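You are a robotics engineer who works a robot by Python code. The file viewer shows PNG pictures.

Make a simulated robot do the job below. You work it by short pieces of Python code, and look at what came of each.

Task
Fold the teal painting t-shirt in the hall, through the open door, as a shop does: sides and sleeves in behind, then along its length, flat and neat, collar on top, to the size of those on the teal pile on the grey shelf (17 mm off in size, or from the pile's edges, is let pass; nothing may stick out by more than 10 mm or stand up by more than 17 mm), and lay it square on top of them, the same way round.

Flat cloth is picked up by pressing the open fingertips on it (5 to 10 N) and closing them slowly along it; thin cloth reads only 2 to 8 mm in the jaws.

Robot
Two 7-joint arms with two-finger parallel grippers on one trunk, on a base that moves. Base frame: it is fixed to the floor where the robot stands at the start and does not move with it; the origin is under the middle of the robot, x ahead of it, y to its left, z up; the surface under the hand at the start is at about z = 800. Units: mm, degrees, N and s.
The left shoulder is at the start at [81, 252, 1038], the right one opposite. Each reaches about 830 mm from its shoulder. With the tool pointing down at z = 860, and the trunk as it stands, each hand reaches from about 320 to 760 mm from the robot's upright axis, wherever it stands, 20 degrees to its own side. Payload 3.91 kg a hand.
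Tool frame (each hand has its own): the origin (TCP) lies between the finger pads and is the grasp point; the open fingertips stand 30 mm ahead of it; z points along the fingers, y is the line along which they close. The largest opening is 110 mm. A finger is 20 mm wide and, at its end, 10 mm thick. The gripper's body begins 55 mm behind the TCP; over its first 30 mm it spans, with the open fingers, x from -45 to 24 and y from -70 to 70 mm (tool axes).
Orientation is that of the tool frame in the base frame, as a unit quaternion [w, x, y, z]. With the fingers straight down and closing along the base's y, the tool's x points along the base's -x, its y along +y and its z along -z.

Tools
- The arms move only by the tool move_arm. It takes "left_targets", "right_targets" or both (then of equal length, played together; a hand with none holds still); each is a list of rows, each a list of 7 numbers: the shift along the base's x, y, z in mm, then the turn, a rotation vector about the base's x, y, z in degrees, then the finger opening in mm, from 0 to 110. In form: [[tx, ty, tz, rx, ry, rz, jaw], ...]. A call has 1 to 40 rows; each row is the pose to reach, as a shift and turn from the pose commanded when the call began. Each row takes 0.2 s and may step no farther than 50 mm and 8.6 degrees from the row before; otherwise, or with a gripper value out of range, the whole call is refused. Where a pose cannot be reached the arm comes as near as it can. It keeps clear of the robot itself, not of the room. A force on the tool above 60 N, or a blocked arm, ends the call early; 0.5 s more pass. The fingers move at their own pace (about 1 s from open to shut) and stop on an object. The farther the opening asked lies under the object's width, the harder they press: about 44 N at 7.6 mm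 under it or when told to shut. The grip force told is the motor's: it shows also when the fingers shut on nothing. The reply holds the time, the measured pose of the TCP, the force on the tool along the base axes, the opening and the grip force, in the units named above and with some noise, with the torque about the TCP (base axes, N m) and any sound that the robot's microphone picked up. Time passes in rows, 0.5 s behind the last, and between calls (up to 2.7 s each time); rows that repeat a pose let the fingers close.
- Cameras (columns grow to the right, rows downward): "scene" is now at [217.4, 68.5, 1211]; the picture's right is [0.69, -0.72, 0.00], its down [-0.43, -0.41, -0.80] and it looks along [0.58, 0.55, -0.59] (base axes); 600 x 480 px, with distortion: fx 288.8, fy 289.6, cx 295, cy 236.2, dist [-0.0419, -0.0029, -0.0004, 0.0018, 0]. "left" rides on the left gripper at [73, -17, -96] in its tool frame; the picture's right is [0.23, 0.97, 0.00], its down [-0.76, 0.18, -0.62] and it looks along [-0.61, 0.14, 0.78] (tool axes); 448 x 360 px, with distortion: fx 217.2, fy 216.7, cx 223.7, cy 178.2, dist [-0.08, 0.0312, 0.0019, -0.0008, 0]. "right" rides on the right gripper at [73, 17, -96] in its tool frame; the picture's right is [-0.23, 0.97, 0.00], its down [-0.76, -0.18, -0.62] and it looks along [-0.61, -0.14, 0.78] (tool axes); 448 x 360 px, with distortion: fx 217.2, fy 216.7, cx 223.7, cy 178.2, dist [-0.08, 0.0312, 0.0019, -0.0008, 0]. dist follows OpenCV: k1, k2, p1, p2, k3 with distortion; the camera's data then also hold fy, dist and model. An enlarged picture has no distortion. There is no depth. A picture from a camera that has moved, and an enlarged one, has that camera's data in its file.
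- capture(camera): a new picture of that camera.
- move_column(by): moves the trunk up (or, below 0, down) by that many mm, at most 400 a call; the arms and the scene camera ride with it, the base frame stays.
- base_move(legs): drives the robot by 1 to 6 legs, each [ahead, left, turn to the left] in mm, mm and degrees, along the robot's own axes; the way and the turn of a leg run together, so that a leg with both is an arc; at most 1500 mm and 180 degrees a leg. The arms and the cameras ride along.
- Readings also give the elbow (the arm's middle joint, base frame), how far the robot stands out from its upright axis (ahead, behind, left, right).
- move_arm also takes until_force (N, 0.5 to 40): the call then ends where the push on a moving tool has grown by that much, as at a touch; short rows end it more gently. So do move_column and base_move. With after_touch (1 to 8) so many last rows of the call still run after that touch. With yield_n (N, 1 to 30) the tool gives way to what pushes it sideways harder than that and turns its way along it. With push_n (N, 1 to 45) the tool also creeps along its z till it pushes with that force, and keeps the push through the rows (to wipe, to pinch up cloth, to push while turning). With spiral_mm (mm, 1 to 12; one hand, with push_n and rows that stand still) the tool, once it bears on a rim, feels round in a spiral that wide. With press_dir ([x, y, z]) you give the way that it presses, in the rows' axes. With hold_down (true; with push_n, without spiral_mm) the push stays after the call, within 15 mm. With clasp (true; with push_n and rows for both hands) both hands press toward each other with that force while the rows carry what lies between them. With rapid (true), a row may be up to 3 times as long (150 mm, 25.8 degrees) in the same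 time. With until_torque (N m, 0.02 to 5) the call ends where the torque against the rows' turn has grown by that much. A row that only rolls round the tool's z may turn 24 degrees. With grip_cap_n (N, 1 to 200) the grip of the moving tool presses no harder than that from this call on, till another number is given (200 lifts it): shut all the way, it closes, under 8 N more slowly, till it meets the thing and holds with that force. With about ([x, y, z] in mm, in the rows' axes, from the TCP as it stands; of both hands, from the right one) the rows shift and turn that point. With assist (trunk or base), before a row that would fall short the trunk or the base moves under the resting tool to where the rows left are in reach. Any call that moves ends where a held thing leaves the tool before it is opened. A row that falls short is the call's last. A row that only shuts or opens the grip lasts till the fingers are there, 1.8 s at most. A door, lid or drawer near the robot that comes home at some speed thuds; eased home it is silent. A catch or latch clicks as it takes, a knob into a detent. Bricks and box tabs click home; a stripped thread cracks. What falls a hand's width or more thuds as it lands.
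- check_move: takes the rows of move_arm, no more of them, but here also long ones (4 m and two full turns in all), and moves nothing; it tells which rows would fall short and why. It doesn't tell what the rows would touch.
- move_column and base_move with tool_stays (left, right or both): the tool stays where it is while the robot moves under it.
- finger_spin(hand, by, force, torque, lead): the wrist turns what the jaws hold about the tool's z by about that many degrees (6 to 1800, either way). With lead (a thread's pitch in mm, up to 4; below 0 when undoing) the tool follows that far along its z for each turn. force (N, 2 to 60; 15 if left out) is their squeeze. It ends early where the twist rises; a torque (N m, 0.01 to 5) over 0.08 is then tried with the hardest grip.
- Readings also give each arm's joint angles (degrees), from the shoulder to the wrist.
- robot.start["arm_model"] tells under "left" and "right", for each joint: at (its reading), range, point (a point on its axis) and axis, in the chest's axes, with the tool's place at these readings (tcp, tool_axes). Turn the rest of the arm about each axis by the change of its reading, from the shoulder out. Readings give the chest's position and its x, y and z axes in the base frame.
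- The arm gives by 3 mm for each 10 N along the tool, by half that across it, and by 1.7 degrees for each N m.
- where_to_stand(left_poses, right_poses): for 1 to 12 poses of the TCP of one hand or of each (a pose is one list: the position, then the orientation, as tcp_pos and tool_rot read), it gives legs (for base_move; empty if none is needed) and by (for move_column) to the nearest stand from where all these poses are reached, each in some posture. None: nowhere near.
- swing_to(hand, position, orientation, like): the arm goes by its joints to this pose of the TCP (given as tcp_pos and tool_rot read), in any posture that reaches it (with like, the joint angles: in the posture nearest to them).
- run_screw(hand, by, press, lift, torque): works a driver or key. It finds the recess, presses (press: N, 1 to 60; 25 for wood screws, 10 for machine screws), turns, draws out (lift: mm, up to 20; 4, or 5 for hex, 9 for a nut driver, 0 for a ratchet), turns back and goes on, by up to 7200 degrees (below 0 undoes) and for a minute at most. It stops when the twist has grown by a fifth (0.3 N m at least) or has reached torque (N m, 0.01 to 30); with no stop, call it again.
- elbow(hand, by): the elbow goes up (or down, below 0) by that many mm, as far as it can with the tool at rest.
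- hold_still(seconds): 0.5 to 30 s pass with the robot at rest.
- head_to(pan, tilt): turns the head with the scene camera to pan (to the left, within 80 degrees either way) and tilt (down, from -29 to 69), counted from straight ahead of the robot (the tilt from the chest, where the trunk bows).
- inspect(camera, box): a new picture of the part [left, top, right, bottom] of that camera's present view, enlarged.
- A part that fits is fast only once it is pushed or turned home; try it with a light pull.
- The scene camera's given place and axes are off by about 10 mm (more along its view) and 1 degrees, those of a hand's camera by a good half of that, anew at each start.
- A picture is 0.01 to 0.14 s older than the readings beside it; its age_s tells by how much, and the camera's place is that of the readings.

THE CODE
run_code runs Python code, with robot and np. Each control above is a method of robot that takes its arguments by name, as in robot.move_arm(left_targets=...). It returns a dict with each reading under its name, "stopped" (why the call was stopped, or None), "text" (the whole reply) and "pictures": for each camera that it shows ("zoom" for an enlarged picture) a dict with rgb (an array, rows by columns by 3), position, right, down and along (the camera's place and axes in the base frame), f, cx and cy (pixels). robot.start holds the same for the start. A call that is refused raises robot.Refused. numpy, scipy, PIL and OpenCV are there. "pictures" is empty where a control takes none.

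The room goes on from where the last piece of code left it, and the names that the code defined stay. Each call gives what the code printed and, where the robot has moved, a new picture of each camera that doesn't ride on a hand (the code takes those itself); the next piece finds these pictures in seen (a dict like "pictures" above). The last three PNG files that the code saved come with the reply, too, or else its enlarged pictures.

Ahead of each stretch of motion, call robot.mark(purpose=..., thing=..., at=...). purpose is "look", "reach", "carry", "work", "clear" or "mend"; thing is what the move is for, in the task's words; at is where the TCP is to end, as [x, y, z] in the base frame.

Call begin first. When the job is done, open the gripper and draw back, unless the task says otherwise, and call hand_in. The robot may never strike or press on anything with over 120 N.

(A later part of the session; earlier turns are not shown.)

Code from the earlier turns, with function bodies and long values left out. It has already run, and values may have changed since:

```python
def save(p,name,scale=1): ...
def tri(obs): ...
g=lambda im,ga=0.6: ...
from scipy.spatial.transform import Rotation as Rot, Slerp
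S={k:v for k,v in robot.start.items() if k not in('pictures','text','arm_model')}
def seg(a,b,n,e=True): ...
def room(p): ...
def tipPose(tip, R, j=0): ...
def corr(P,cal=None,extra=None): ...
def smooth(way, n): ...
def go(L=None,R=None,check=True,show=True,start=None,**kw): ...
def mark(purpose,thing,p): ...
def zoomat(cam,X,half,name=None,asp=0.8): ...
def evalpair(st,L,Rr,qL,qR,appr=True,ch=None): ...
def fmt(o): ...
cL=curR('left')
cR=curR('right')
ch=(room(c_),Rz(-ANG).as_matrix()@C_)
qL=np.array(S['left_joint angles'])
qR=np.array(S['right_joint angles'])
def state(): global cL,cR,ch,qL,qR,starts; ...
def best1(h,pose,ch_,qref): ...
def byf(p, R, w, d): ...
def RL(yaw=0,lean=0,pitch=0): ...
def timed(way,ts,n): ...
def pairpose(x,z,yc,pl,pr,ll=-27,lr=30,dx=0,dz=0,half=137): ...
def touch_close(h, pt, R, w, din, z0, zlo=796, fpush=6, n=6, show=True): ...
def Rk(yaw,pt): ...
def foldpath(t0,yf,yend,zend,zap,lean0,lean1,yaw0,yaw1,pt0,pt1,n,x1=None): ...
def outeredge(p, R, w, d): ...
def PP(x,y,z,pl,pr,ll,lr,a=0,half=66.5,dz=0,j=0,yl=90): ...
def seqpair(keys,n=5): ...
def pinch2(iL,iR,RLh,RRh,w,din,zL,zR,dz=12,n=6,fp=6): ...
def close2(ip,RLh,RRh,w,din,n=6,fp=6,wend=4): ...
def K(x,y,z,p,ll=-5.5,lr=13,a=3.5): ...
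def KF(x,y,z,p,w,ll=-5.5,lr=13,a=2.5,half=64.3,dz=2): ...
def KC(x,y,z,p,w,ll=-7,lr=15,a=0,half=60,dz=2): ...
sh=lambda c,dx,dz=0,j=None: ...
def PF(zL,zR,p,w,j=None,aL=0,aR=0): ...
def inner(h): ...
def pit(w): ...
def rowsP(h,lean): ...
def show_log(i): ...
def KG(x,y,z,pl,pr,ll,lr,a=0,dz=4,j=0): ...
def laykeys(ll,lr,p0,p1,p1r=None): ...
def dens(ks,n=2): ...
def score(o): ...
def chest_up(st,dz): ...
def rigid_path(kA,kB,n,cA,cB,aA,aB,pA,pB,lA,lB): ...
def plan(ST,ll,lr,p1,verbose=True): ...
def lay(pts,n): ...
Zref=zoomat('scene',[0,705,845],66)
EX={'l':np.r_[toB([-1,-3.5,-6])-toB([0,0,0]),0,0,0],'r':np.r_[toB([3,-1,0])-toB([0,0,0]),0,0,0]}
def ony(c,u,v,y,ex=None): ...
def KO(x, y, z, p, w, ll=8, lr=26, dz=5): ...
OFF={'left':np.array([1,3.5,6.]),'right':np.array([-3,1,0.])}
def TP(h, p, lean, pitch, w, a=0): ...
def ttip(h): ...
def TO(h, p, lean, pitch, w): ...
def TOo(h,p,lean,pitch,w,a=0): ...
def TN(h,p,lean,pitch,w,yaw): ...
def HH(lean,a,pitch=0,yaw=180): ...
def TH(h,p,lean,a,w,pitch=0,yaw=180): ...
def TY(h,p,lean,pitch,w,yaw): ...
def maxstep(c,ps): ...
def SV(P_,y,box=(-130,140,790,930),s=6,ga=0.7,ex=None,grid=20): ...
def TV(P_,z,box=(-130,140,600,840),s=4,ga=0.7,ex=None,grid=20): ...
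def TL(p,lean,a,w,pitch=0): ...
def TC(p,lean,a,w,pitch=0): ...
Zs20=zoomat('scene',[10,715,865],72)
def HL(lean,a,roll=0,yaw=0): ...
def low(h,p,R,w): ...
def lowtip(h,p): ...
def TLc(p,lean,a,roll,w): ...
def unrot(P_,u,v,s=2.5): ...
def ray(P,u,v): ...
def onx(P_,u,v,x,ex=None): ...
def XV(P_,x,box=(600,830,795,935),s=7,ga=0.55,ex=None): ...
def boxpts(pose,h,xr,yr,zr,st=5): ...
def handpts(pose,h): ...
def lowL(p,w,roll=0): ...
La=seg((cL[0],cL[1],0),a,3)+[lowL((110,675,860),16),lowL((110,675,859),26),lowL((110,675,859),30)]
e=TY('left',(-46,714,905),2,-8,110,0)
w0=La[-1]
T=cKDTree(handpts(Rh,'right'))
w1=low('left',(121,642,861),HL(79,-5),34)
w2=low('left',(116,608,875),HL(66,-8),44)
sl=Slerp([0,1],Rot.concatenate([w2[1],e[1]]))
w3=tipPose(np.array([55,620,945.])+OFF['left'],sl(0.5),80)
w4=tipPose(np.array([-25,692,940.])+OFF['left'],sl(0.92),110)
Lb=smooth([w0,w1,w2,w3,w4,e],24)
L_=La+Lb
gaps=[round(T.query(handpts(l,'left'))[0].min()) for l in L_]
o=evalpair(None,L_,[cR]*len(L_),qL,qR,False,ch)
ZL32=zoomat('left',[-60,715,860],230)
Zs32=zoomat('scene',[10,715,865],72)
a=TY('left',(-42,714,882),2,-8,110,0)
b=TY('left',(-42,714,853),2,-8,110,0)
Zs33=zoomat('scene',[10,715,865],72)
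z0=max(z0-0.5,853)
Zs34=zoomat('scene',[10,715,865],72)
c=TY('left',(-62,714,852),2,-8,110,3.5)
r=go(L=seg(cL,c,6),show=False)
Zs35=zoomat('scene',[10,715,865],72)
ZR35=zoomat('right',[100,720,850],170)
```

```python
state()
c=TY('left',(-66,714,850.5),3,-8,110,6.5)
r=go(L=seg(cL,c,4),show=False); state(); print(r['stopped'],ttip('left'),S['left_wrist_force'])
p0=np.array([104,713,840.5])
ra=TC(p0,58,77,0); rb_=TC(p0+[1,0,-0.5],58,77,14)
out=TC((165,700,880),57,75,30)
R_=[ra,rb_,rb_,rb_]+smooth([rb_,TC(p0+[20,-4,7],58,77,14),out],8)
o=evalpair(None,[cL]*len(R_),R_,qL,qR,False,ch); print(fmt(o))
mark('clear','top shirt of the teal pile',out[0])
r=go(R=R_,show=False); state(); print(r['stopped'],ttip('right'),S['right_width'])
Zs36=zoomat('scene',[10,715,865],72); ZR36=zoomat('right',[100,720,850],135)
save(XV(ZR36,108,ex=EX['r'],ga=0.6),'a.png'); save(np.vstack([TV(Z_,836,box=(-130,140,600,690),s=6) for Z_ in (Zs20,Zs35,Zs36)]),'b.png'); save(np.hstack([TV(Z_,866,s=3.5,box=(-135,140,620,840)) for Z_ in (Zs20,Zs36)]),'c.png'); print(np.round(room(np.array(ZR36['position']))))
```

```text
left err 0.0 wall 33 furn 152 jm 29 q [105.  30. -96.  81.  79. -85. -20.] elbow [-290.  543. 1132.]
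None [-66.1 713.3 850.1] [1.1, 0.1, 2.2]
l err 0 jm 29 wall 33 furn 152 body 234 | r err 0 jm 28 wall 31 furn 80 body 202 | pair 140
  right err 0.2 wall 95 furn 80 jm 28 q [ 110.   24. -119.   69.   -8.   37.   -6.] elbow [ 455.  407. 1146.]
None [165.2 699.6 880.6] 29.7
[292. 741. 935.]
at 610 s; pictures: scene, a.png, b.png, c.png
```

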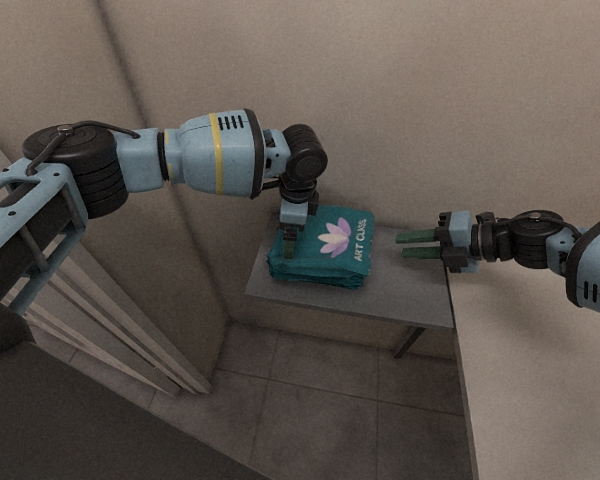

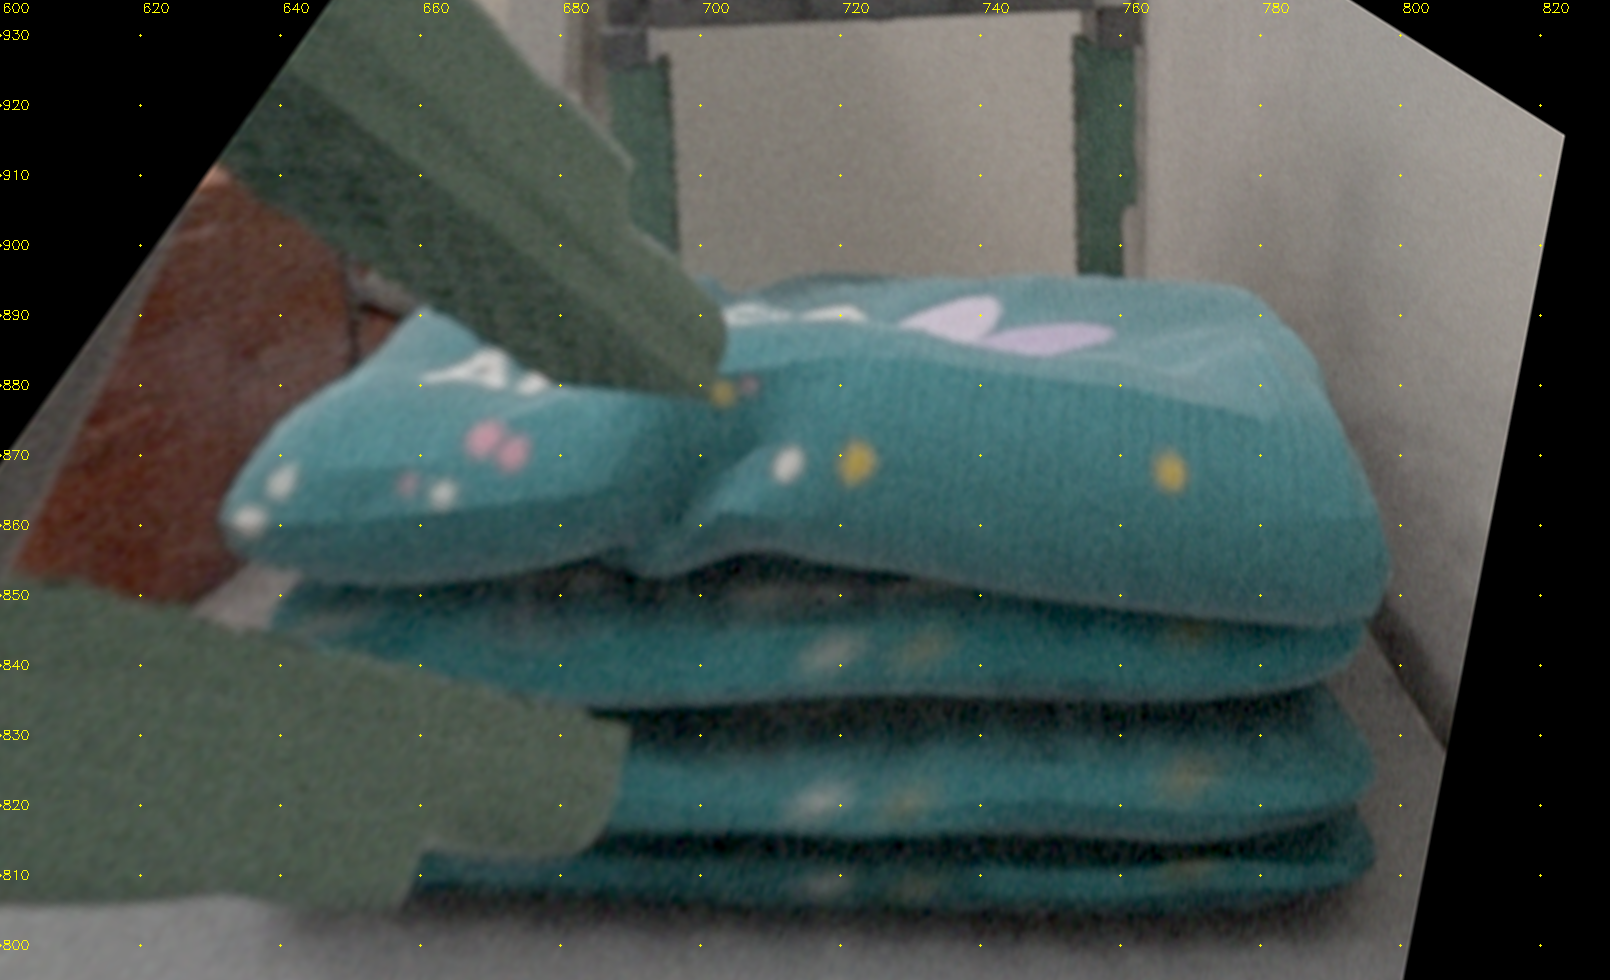

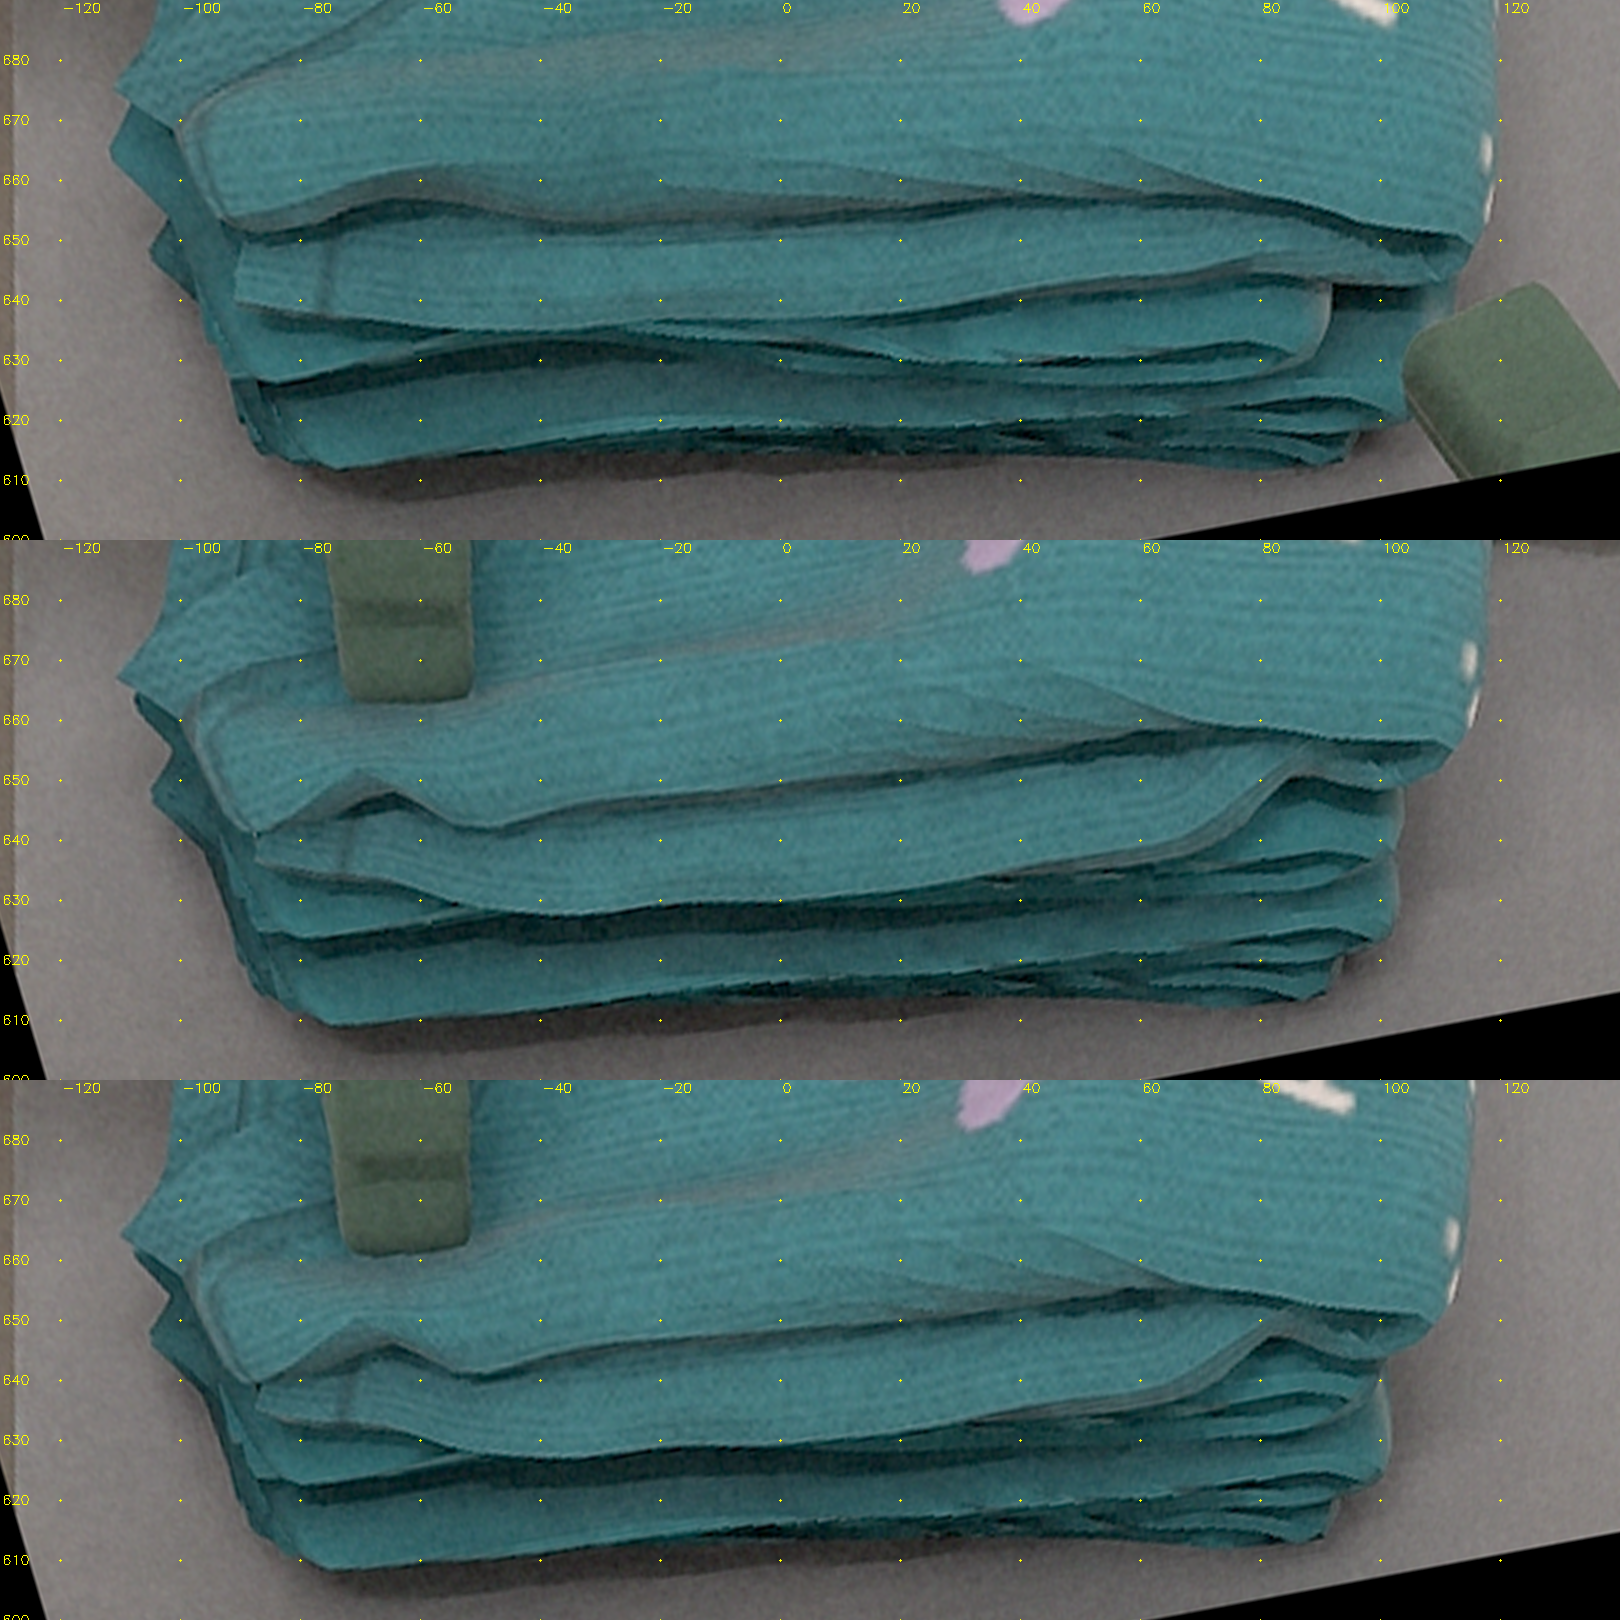

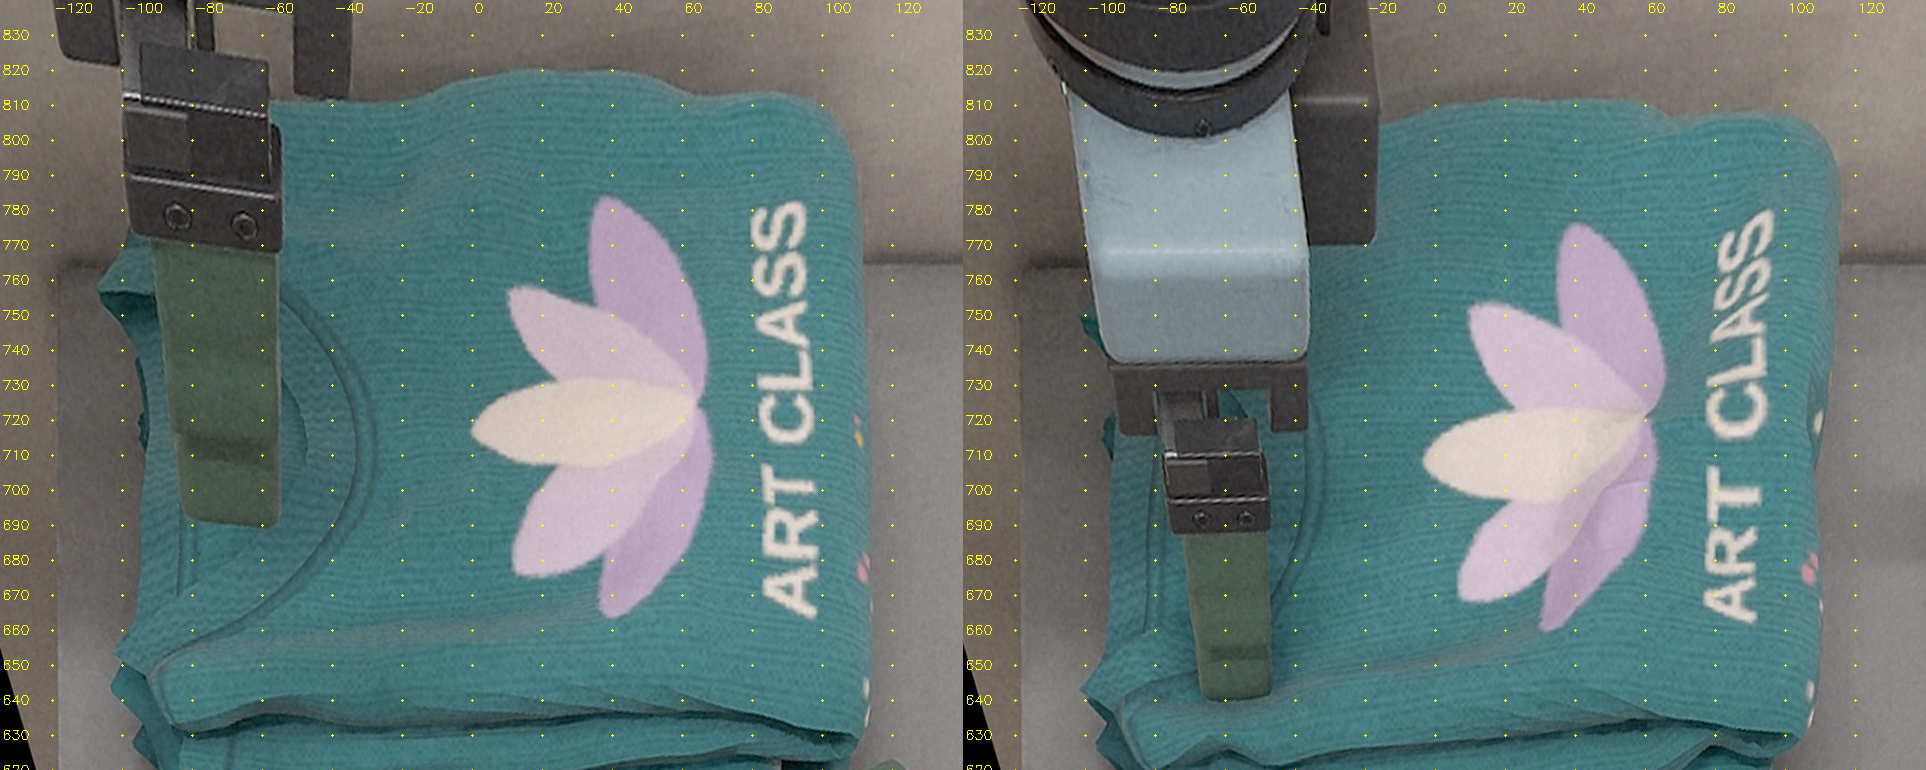

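```python
state()
a=TY('left',(-68,714,895),2,-8,110,5); m=TY('left',(20,716,945),2,-12,110,0); b=TY('left',(95,718,940),2,-15,110,0)
L_=smooth([cL,a,m,b],14)
rb=TC((215,690,880),57,75,30); R_=seg(cR,rb,8); R_+=[R_[-1]]*6
o=evalpair(None,L_,R_,qL,qR,False,ch); print(fmt(o),maxstep(cL,L_))
assert o['pair']>10 and o['left']['wall']>15 and o['left']['jm']>5
mark('reach','teal t-shirt (its fold, to press it flat)',b[0])
r=go(L=L_,R=R_,show=False); state(); print(r['stopped'],ttip('left'),ttip('right'))
Zs37=zoomat('scene',[10,715,865],72); ZR37=zoomat('right',[100,720,850],105); ZL37=zoomat('left',[80,715,865],150)
save(XV(ZR37,108,ex=EX['r'],ga=0.6),'a.png'); save(Zs37,'b.png',1.5); save(TV(ZL37,866,ex=EX['l'],s=5,box=(-60,160,600,840)),'c.png'); print(np.round(room(np.array(ZR37['position']))),np.round(room(np.array(ZL37['position']))))
```

```text
l err 0 jm 16 wall 28 furn 163 body 155 | r err 0 jm 28 wall 50 furn 123 body 221 | pair 96 (np.float64(25.13185087024875), np.float64(1.295993044892742))
  left err 0.2 wall 28 furn 163 jm 16 q [113.  -3. -95.  46.  84. -99. -30.] elbow [ -99.  536. 1174.]
  right err 0.1 wall 115 furn 123 jm 28 q [ 110.   30. -119.   69.   -9.   42.   -8.] elbow [ 483.  388. 1146.]
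None [ 95.  718.3 939.4] [214.7 690.7 879.8]
[341. 733. 935.] [  57.  701. 1084.]
at 613 s; pictures: scene, a.png, b.png, c.png
```

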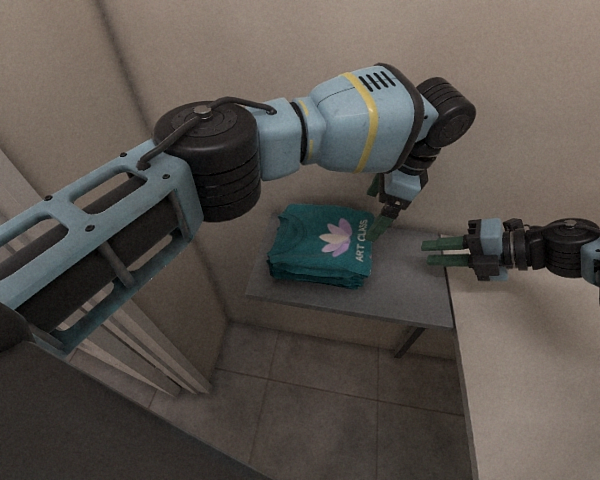

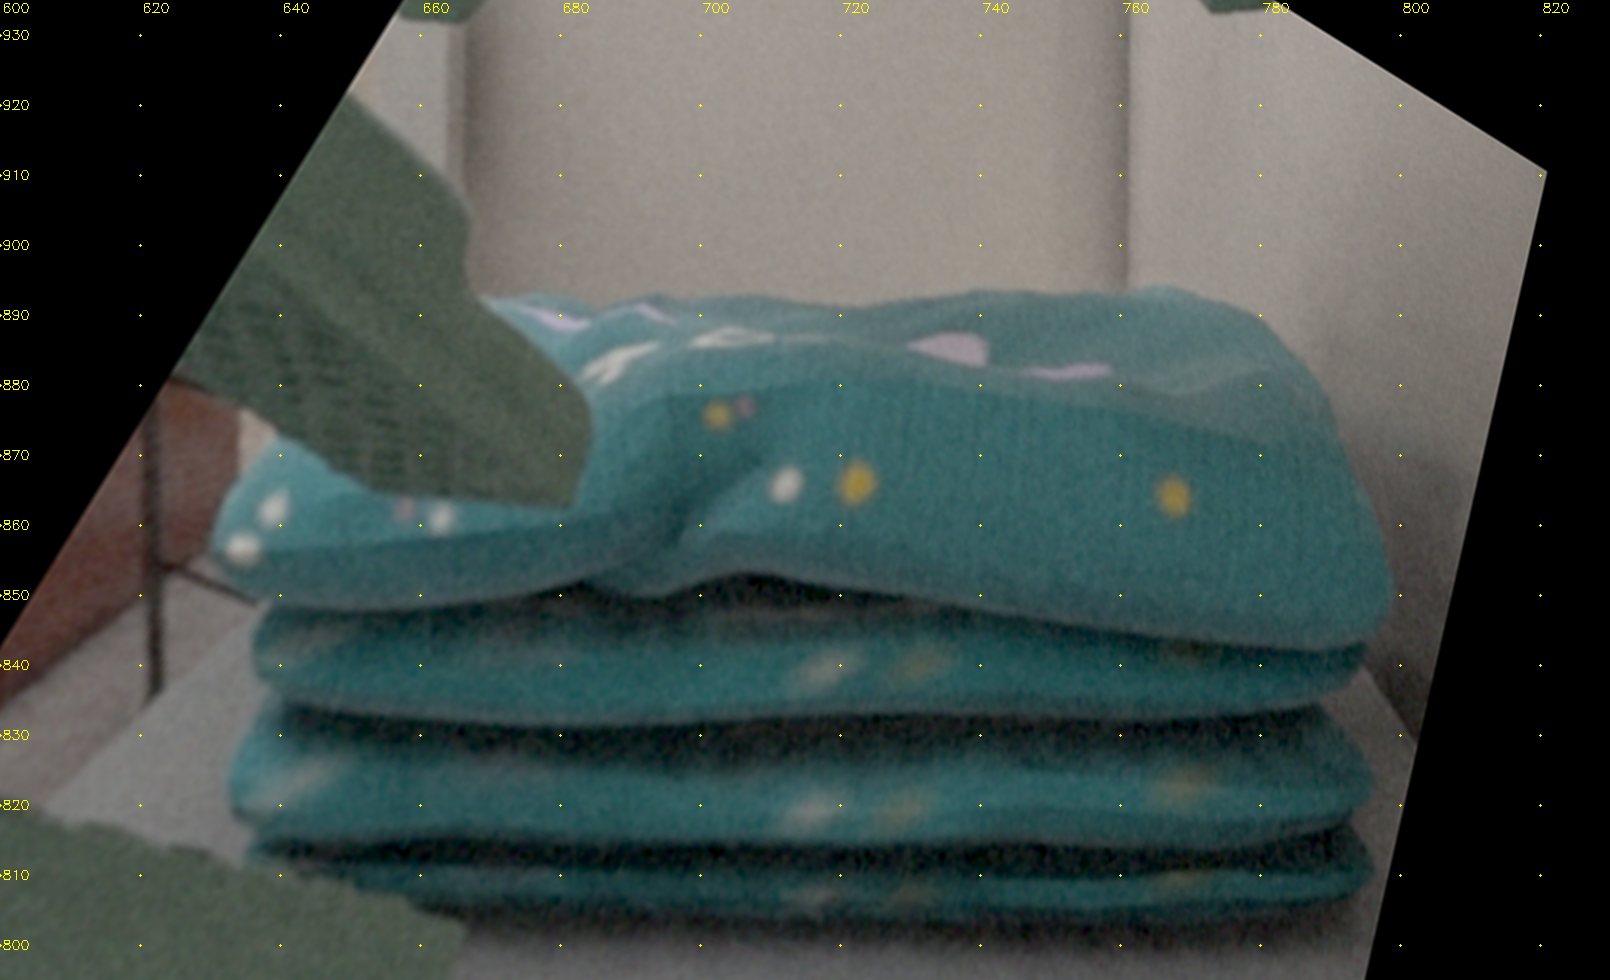

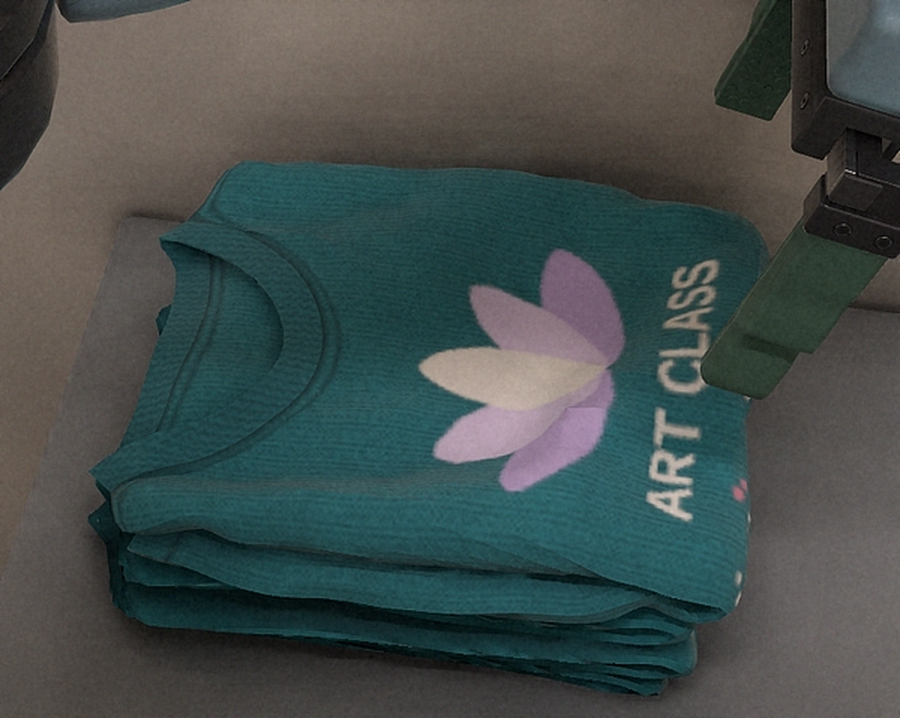

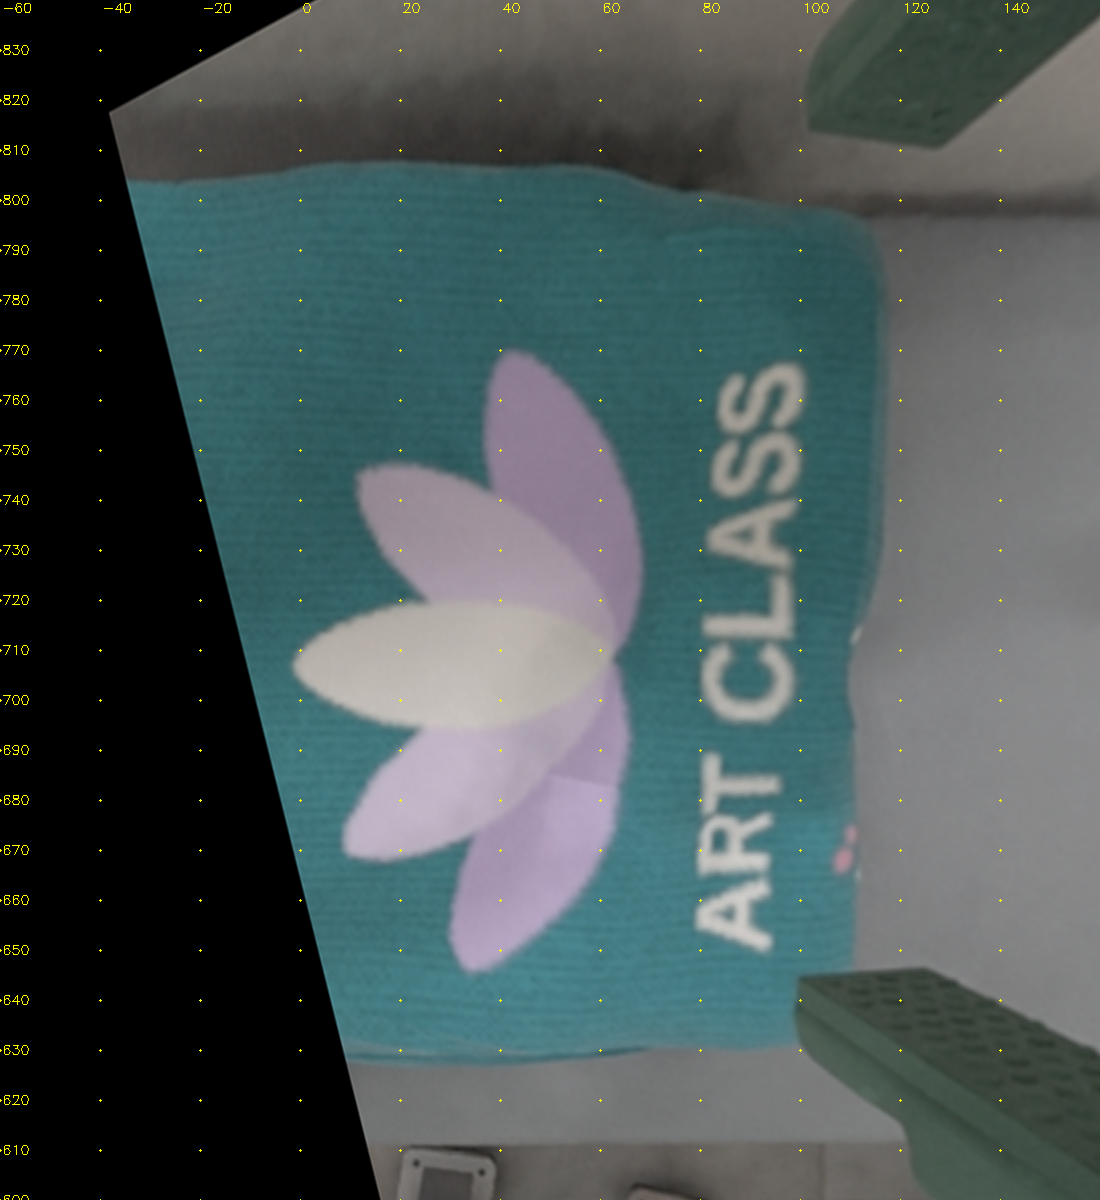

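```python
state()
ZR37b=zoomat('right',[105,740,835],48)
rb=TH('right',(135,545,890),68,28,80)
m=(np.array([215,610,905.]),Slerp([0,1],Rot.concatenate([cR[1],rb[1]]))(0.55),55)
R_=smooth([cR,m,rb],13)
o=evalpair(None,[cL]*13,R_,qL,qR,False,ch); print(fmt(o),maxstep(cR,R_))
assert o['pair']>10 and o['right']['furn']>25 and o['right']['jm']>5
mark('clear','teal pile',rb[0])
r=go(R=R_,show=False); state(); print(r['stopped'],ttip('right'))
ZR38=zoomat('right',[105,700,840],62); ZR38w=zoomat('right',[20,660,850],120)
save(np.rot90(g(ZR38['rgb'],0.55),-1).copy(),'a.png',2.5); save(np.rot90(g(ZR37b['rgb'],0.55),-1).copy(),'b.png',2.5); save(SV(ZR38w,632),'c.png'); print(np.round(room(np.array(ZR38['position']))))
```

```text
l err 0 jm 16 wall 38 furn 227 body 157 | r err 0 jm 13 wall 68 furn 103 body 133 | pair 95 (np.float64(21.307587707857756), np.float64(4.827723212677772))
  right err 0.1 wall 134 furn 103 jm 13 q [  84.   41. -104.  131.  -18.  -55.   -4.] elbow [ 523.  311. 1042.]
None [134.9 543.9 889.8]
[254. 471. 923.]
at 616 s; pictures: scene, a.png, b.png, c.png
```

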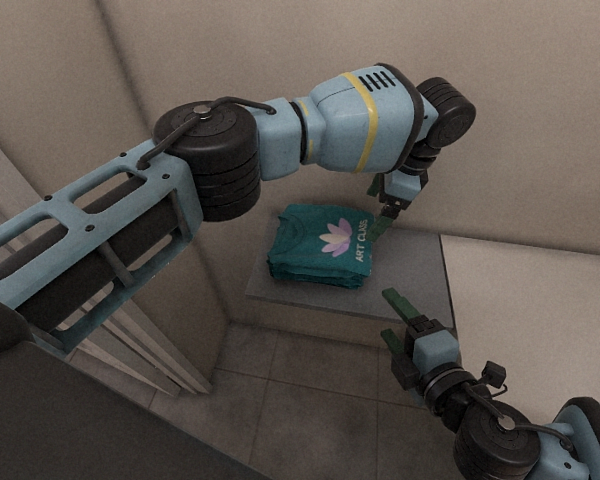

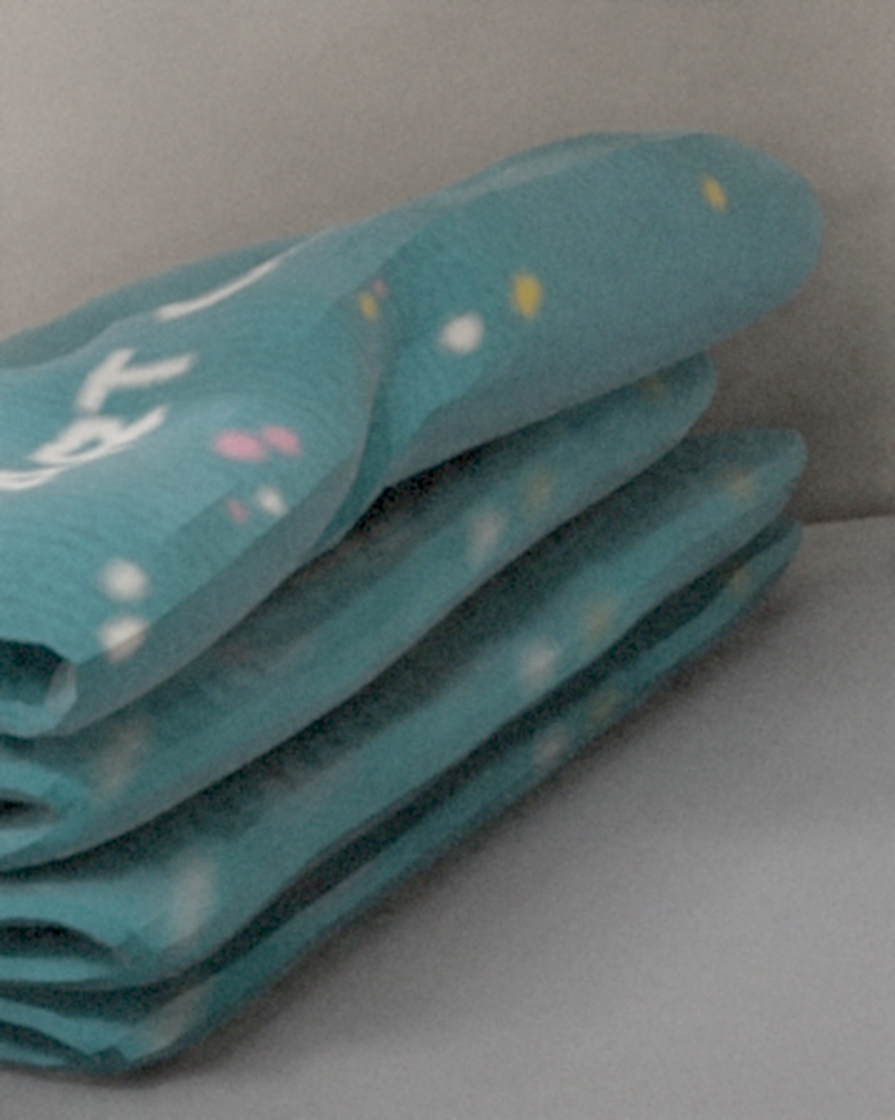

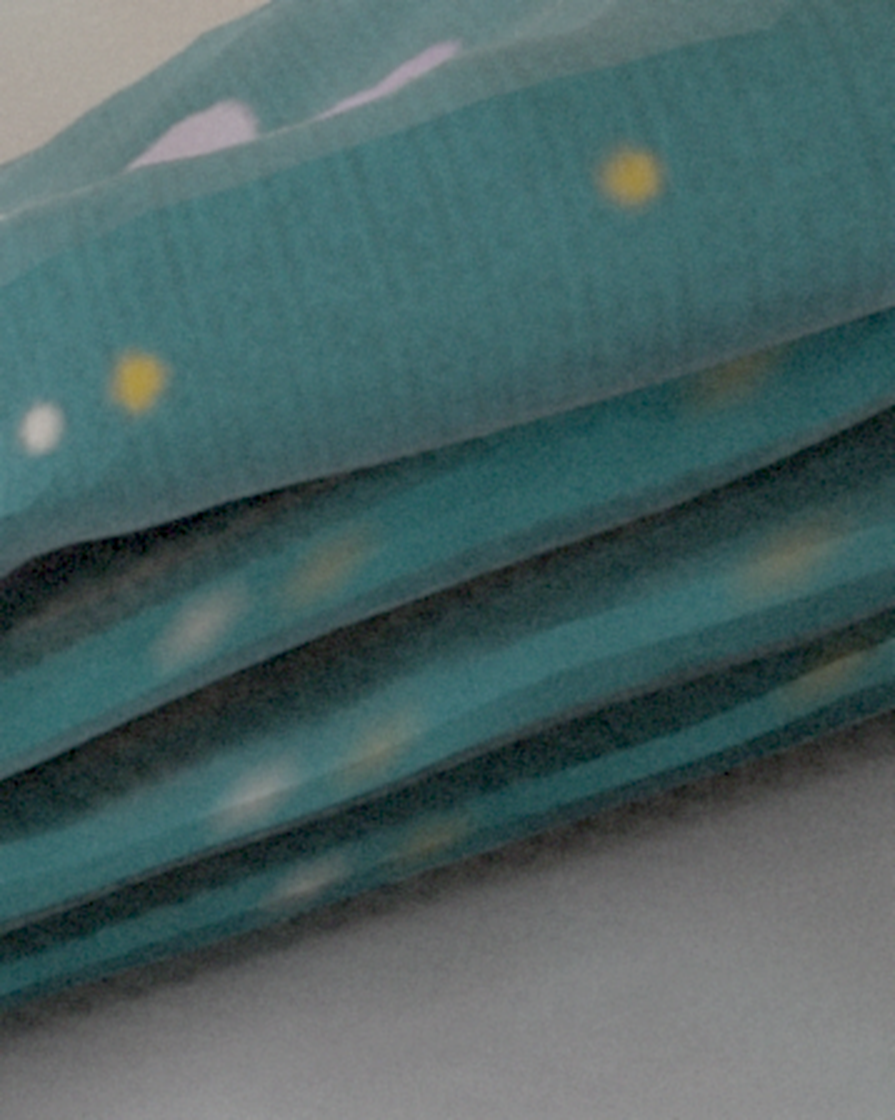

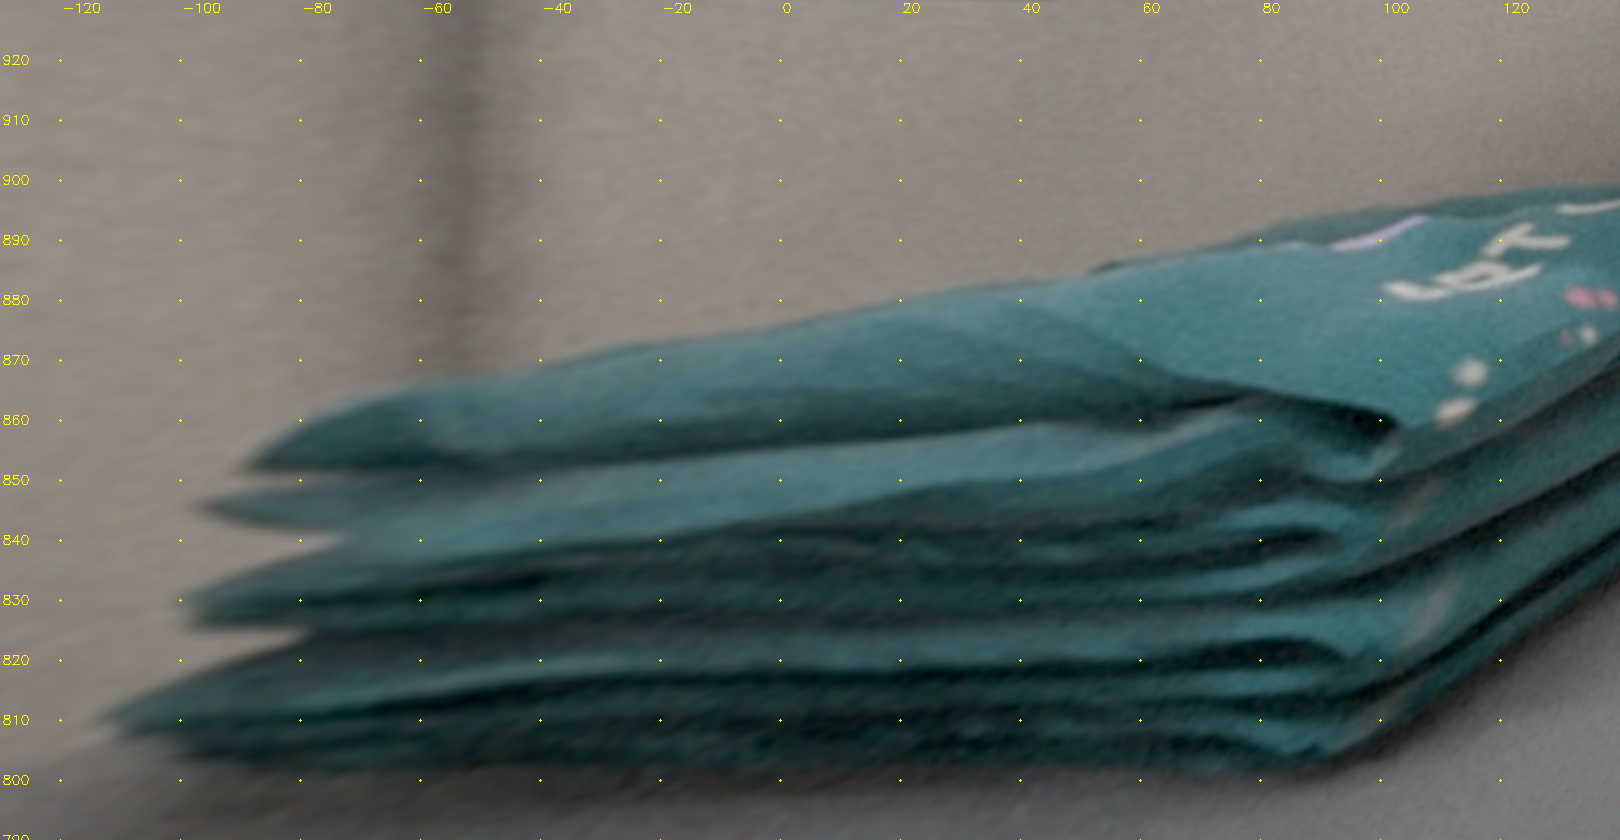

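```python
D={'mine white':((462,333),(42,428)),'mine yellow':((527,296),(139,382)),'mine far yellow':((713,192),(631,177)),
   'top white':((485,533),(200,627)),'top yellow':((538,492),(328,568)),'top far yellow':((655,383),(733,375)),
   '2nd white':((539,665),(255,797)),'2nd yellow':((598,620),(380,745)),'2nd far':((740,484),(790,560)),
   'bot white':((551,745),(305,882)),'bot far':((738,577),(828,675))}
for k,(a,b) in D.items():
    X,e=tri([(corr(ZR38,extra=EX['r']),*unrot(ZR38,*a)),(corr(ZR37b,extra=EX['r']),*unrot(ZR37b,*b))]); print(k,np.round(room(X),1),np.round(e,1))
save(np.vstack([TV(Z_,836,box=(-130,140,600,690),s=6) for Z_ in (Zref,Zs37)]),'a.png'); save(TV(Zs37,868,s=5),'b.png')
```

```text
mine white [110.  712.5 867.2] [0.9 0.9]
mine yellow [113.1 722.5 868. ] [0.7 0.7]
mine far yellow [114.8 766.5 866.8] [0.7 0.7]
top white [101.7 717.6 837.7] [0.9 0.9]
top yellow [101.7 731.2 838.2] [0.8 0.8]
top far yellow [ 98.6 771.2 839.7] [1. 1.]
2nd white [104.4 715.7 818.2] [1. 1.]
2nd yellow [105.5 729.1 819. ] [0.8 0.8]
2nd far [106.6 769.2 822.7] [1. 1.]
bot white [102.1 716.6 805.4] [1.1 1.1]
bot far [102.8 769.4 807.8] [1.2 1.2]
at 616 s; pictures: a.png, b.png
```

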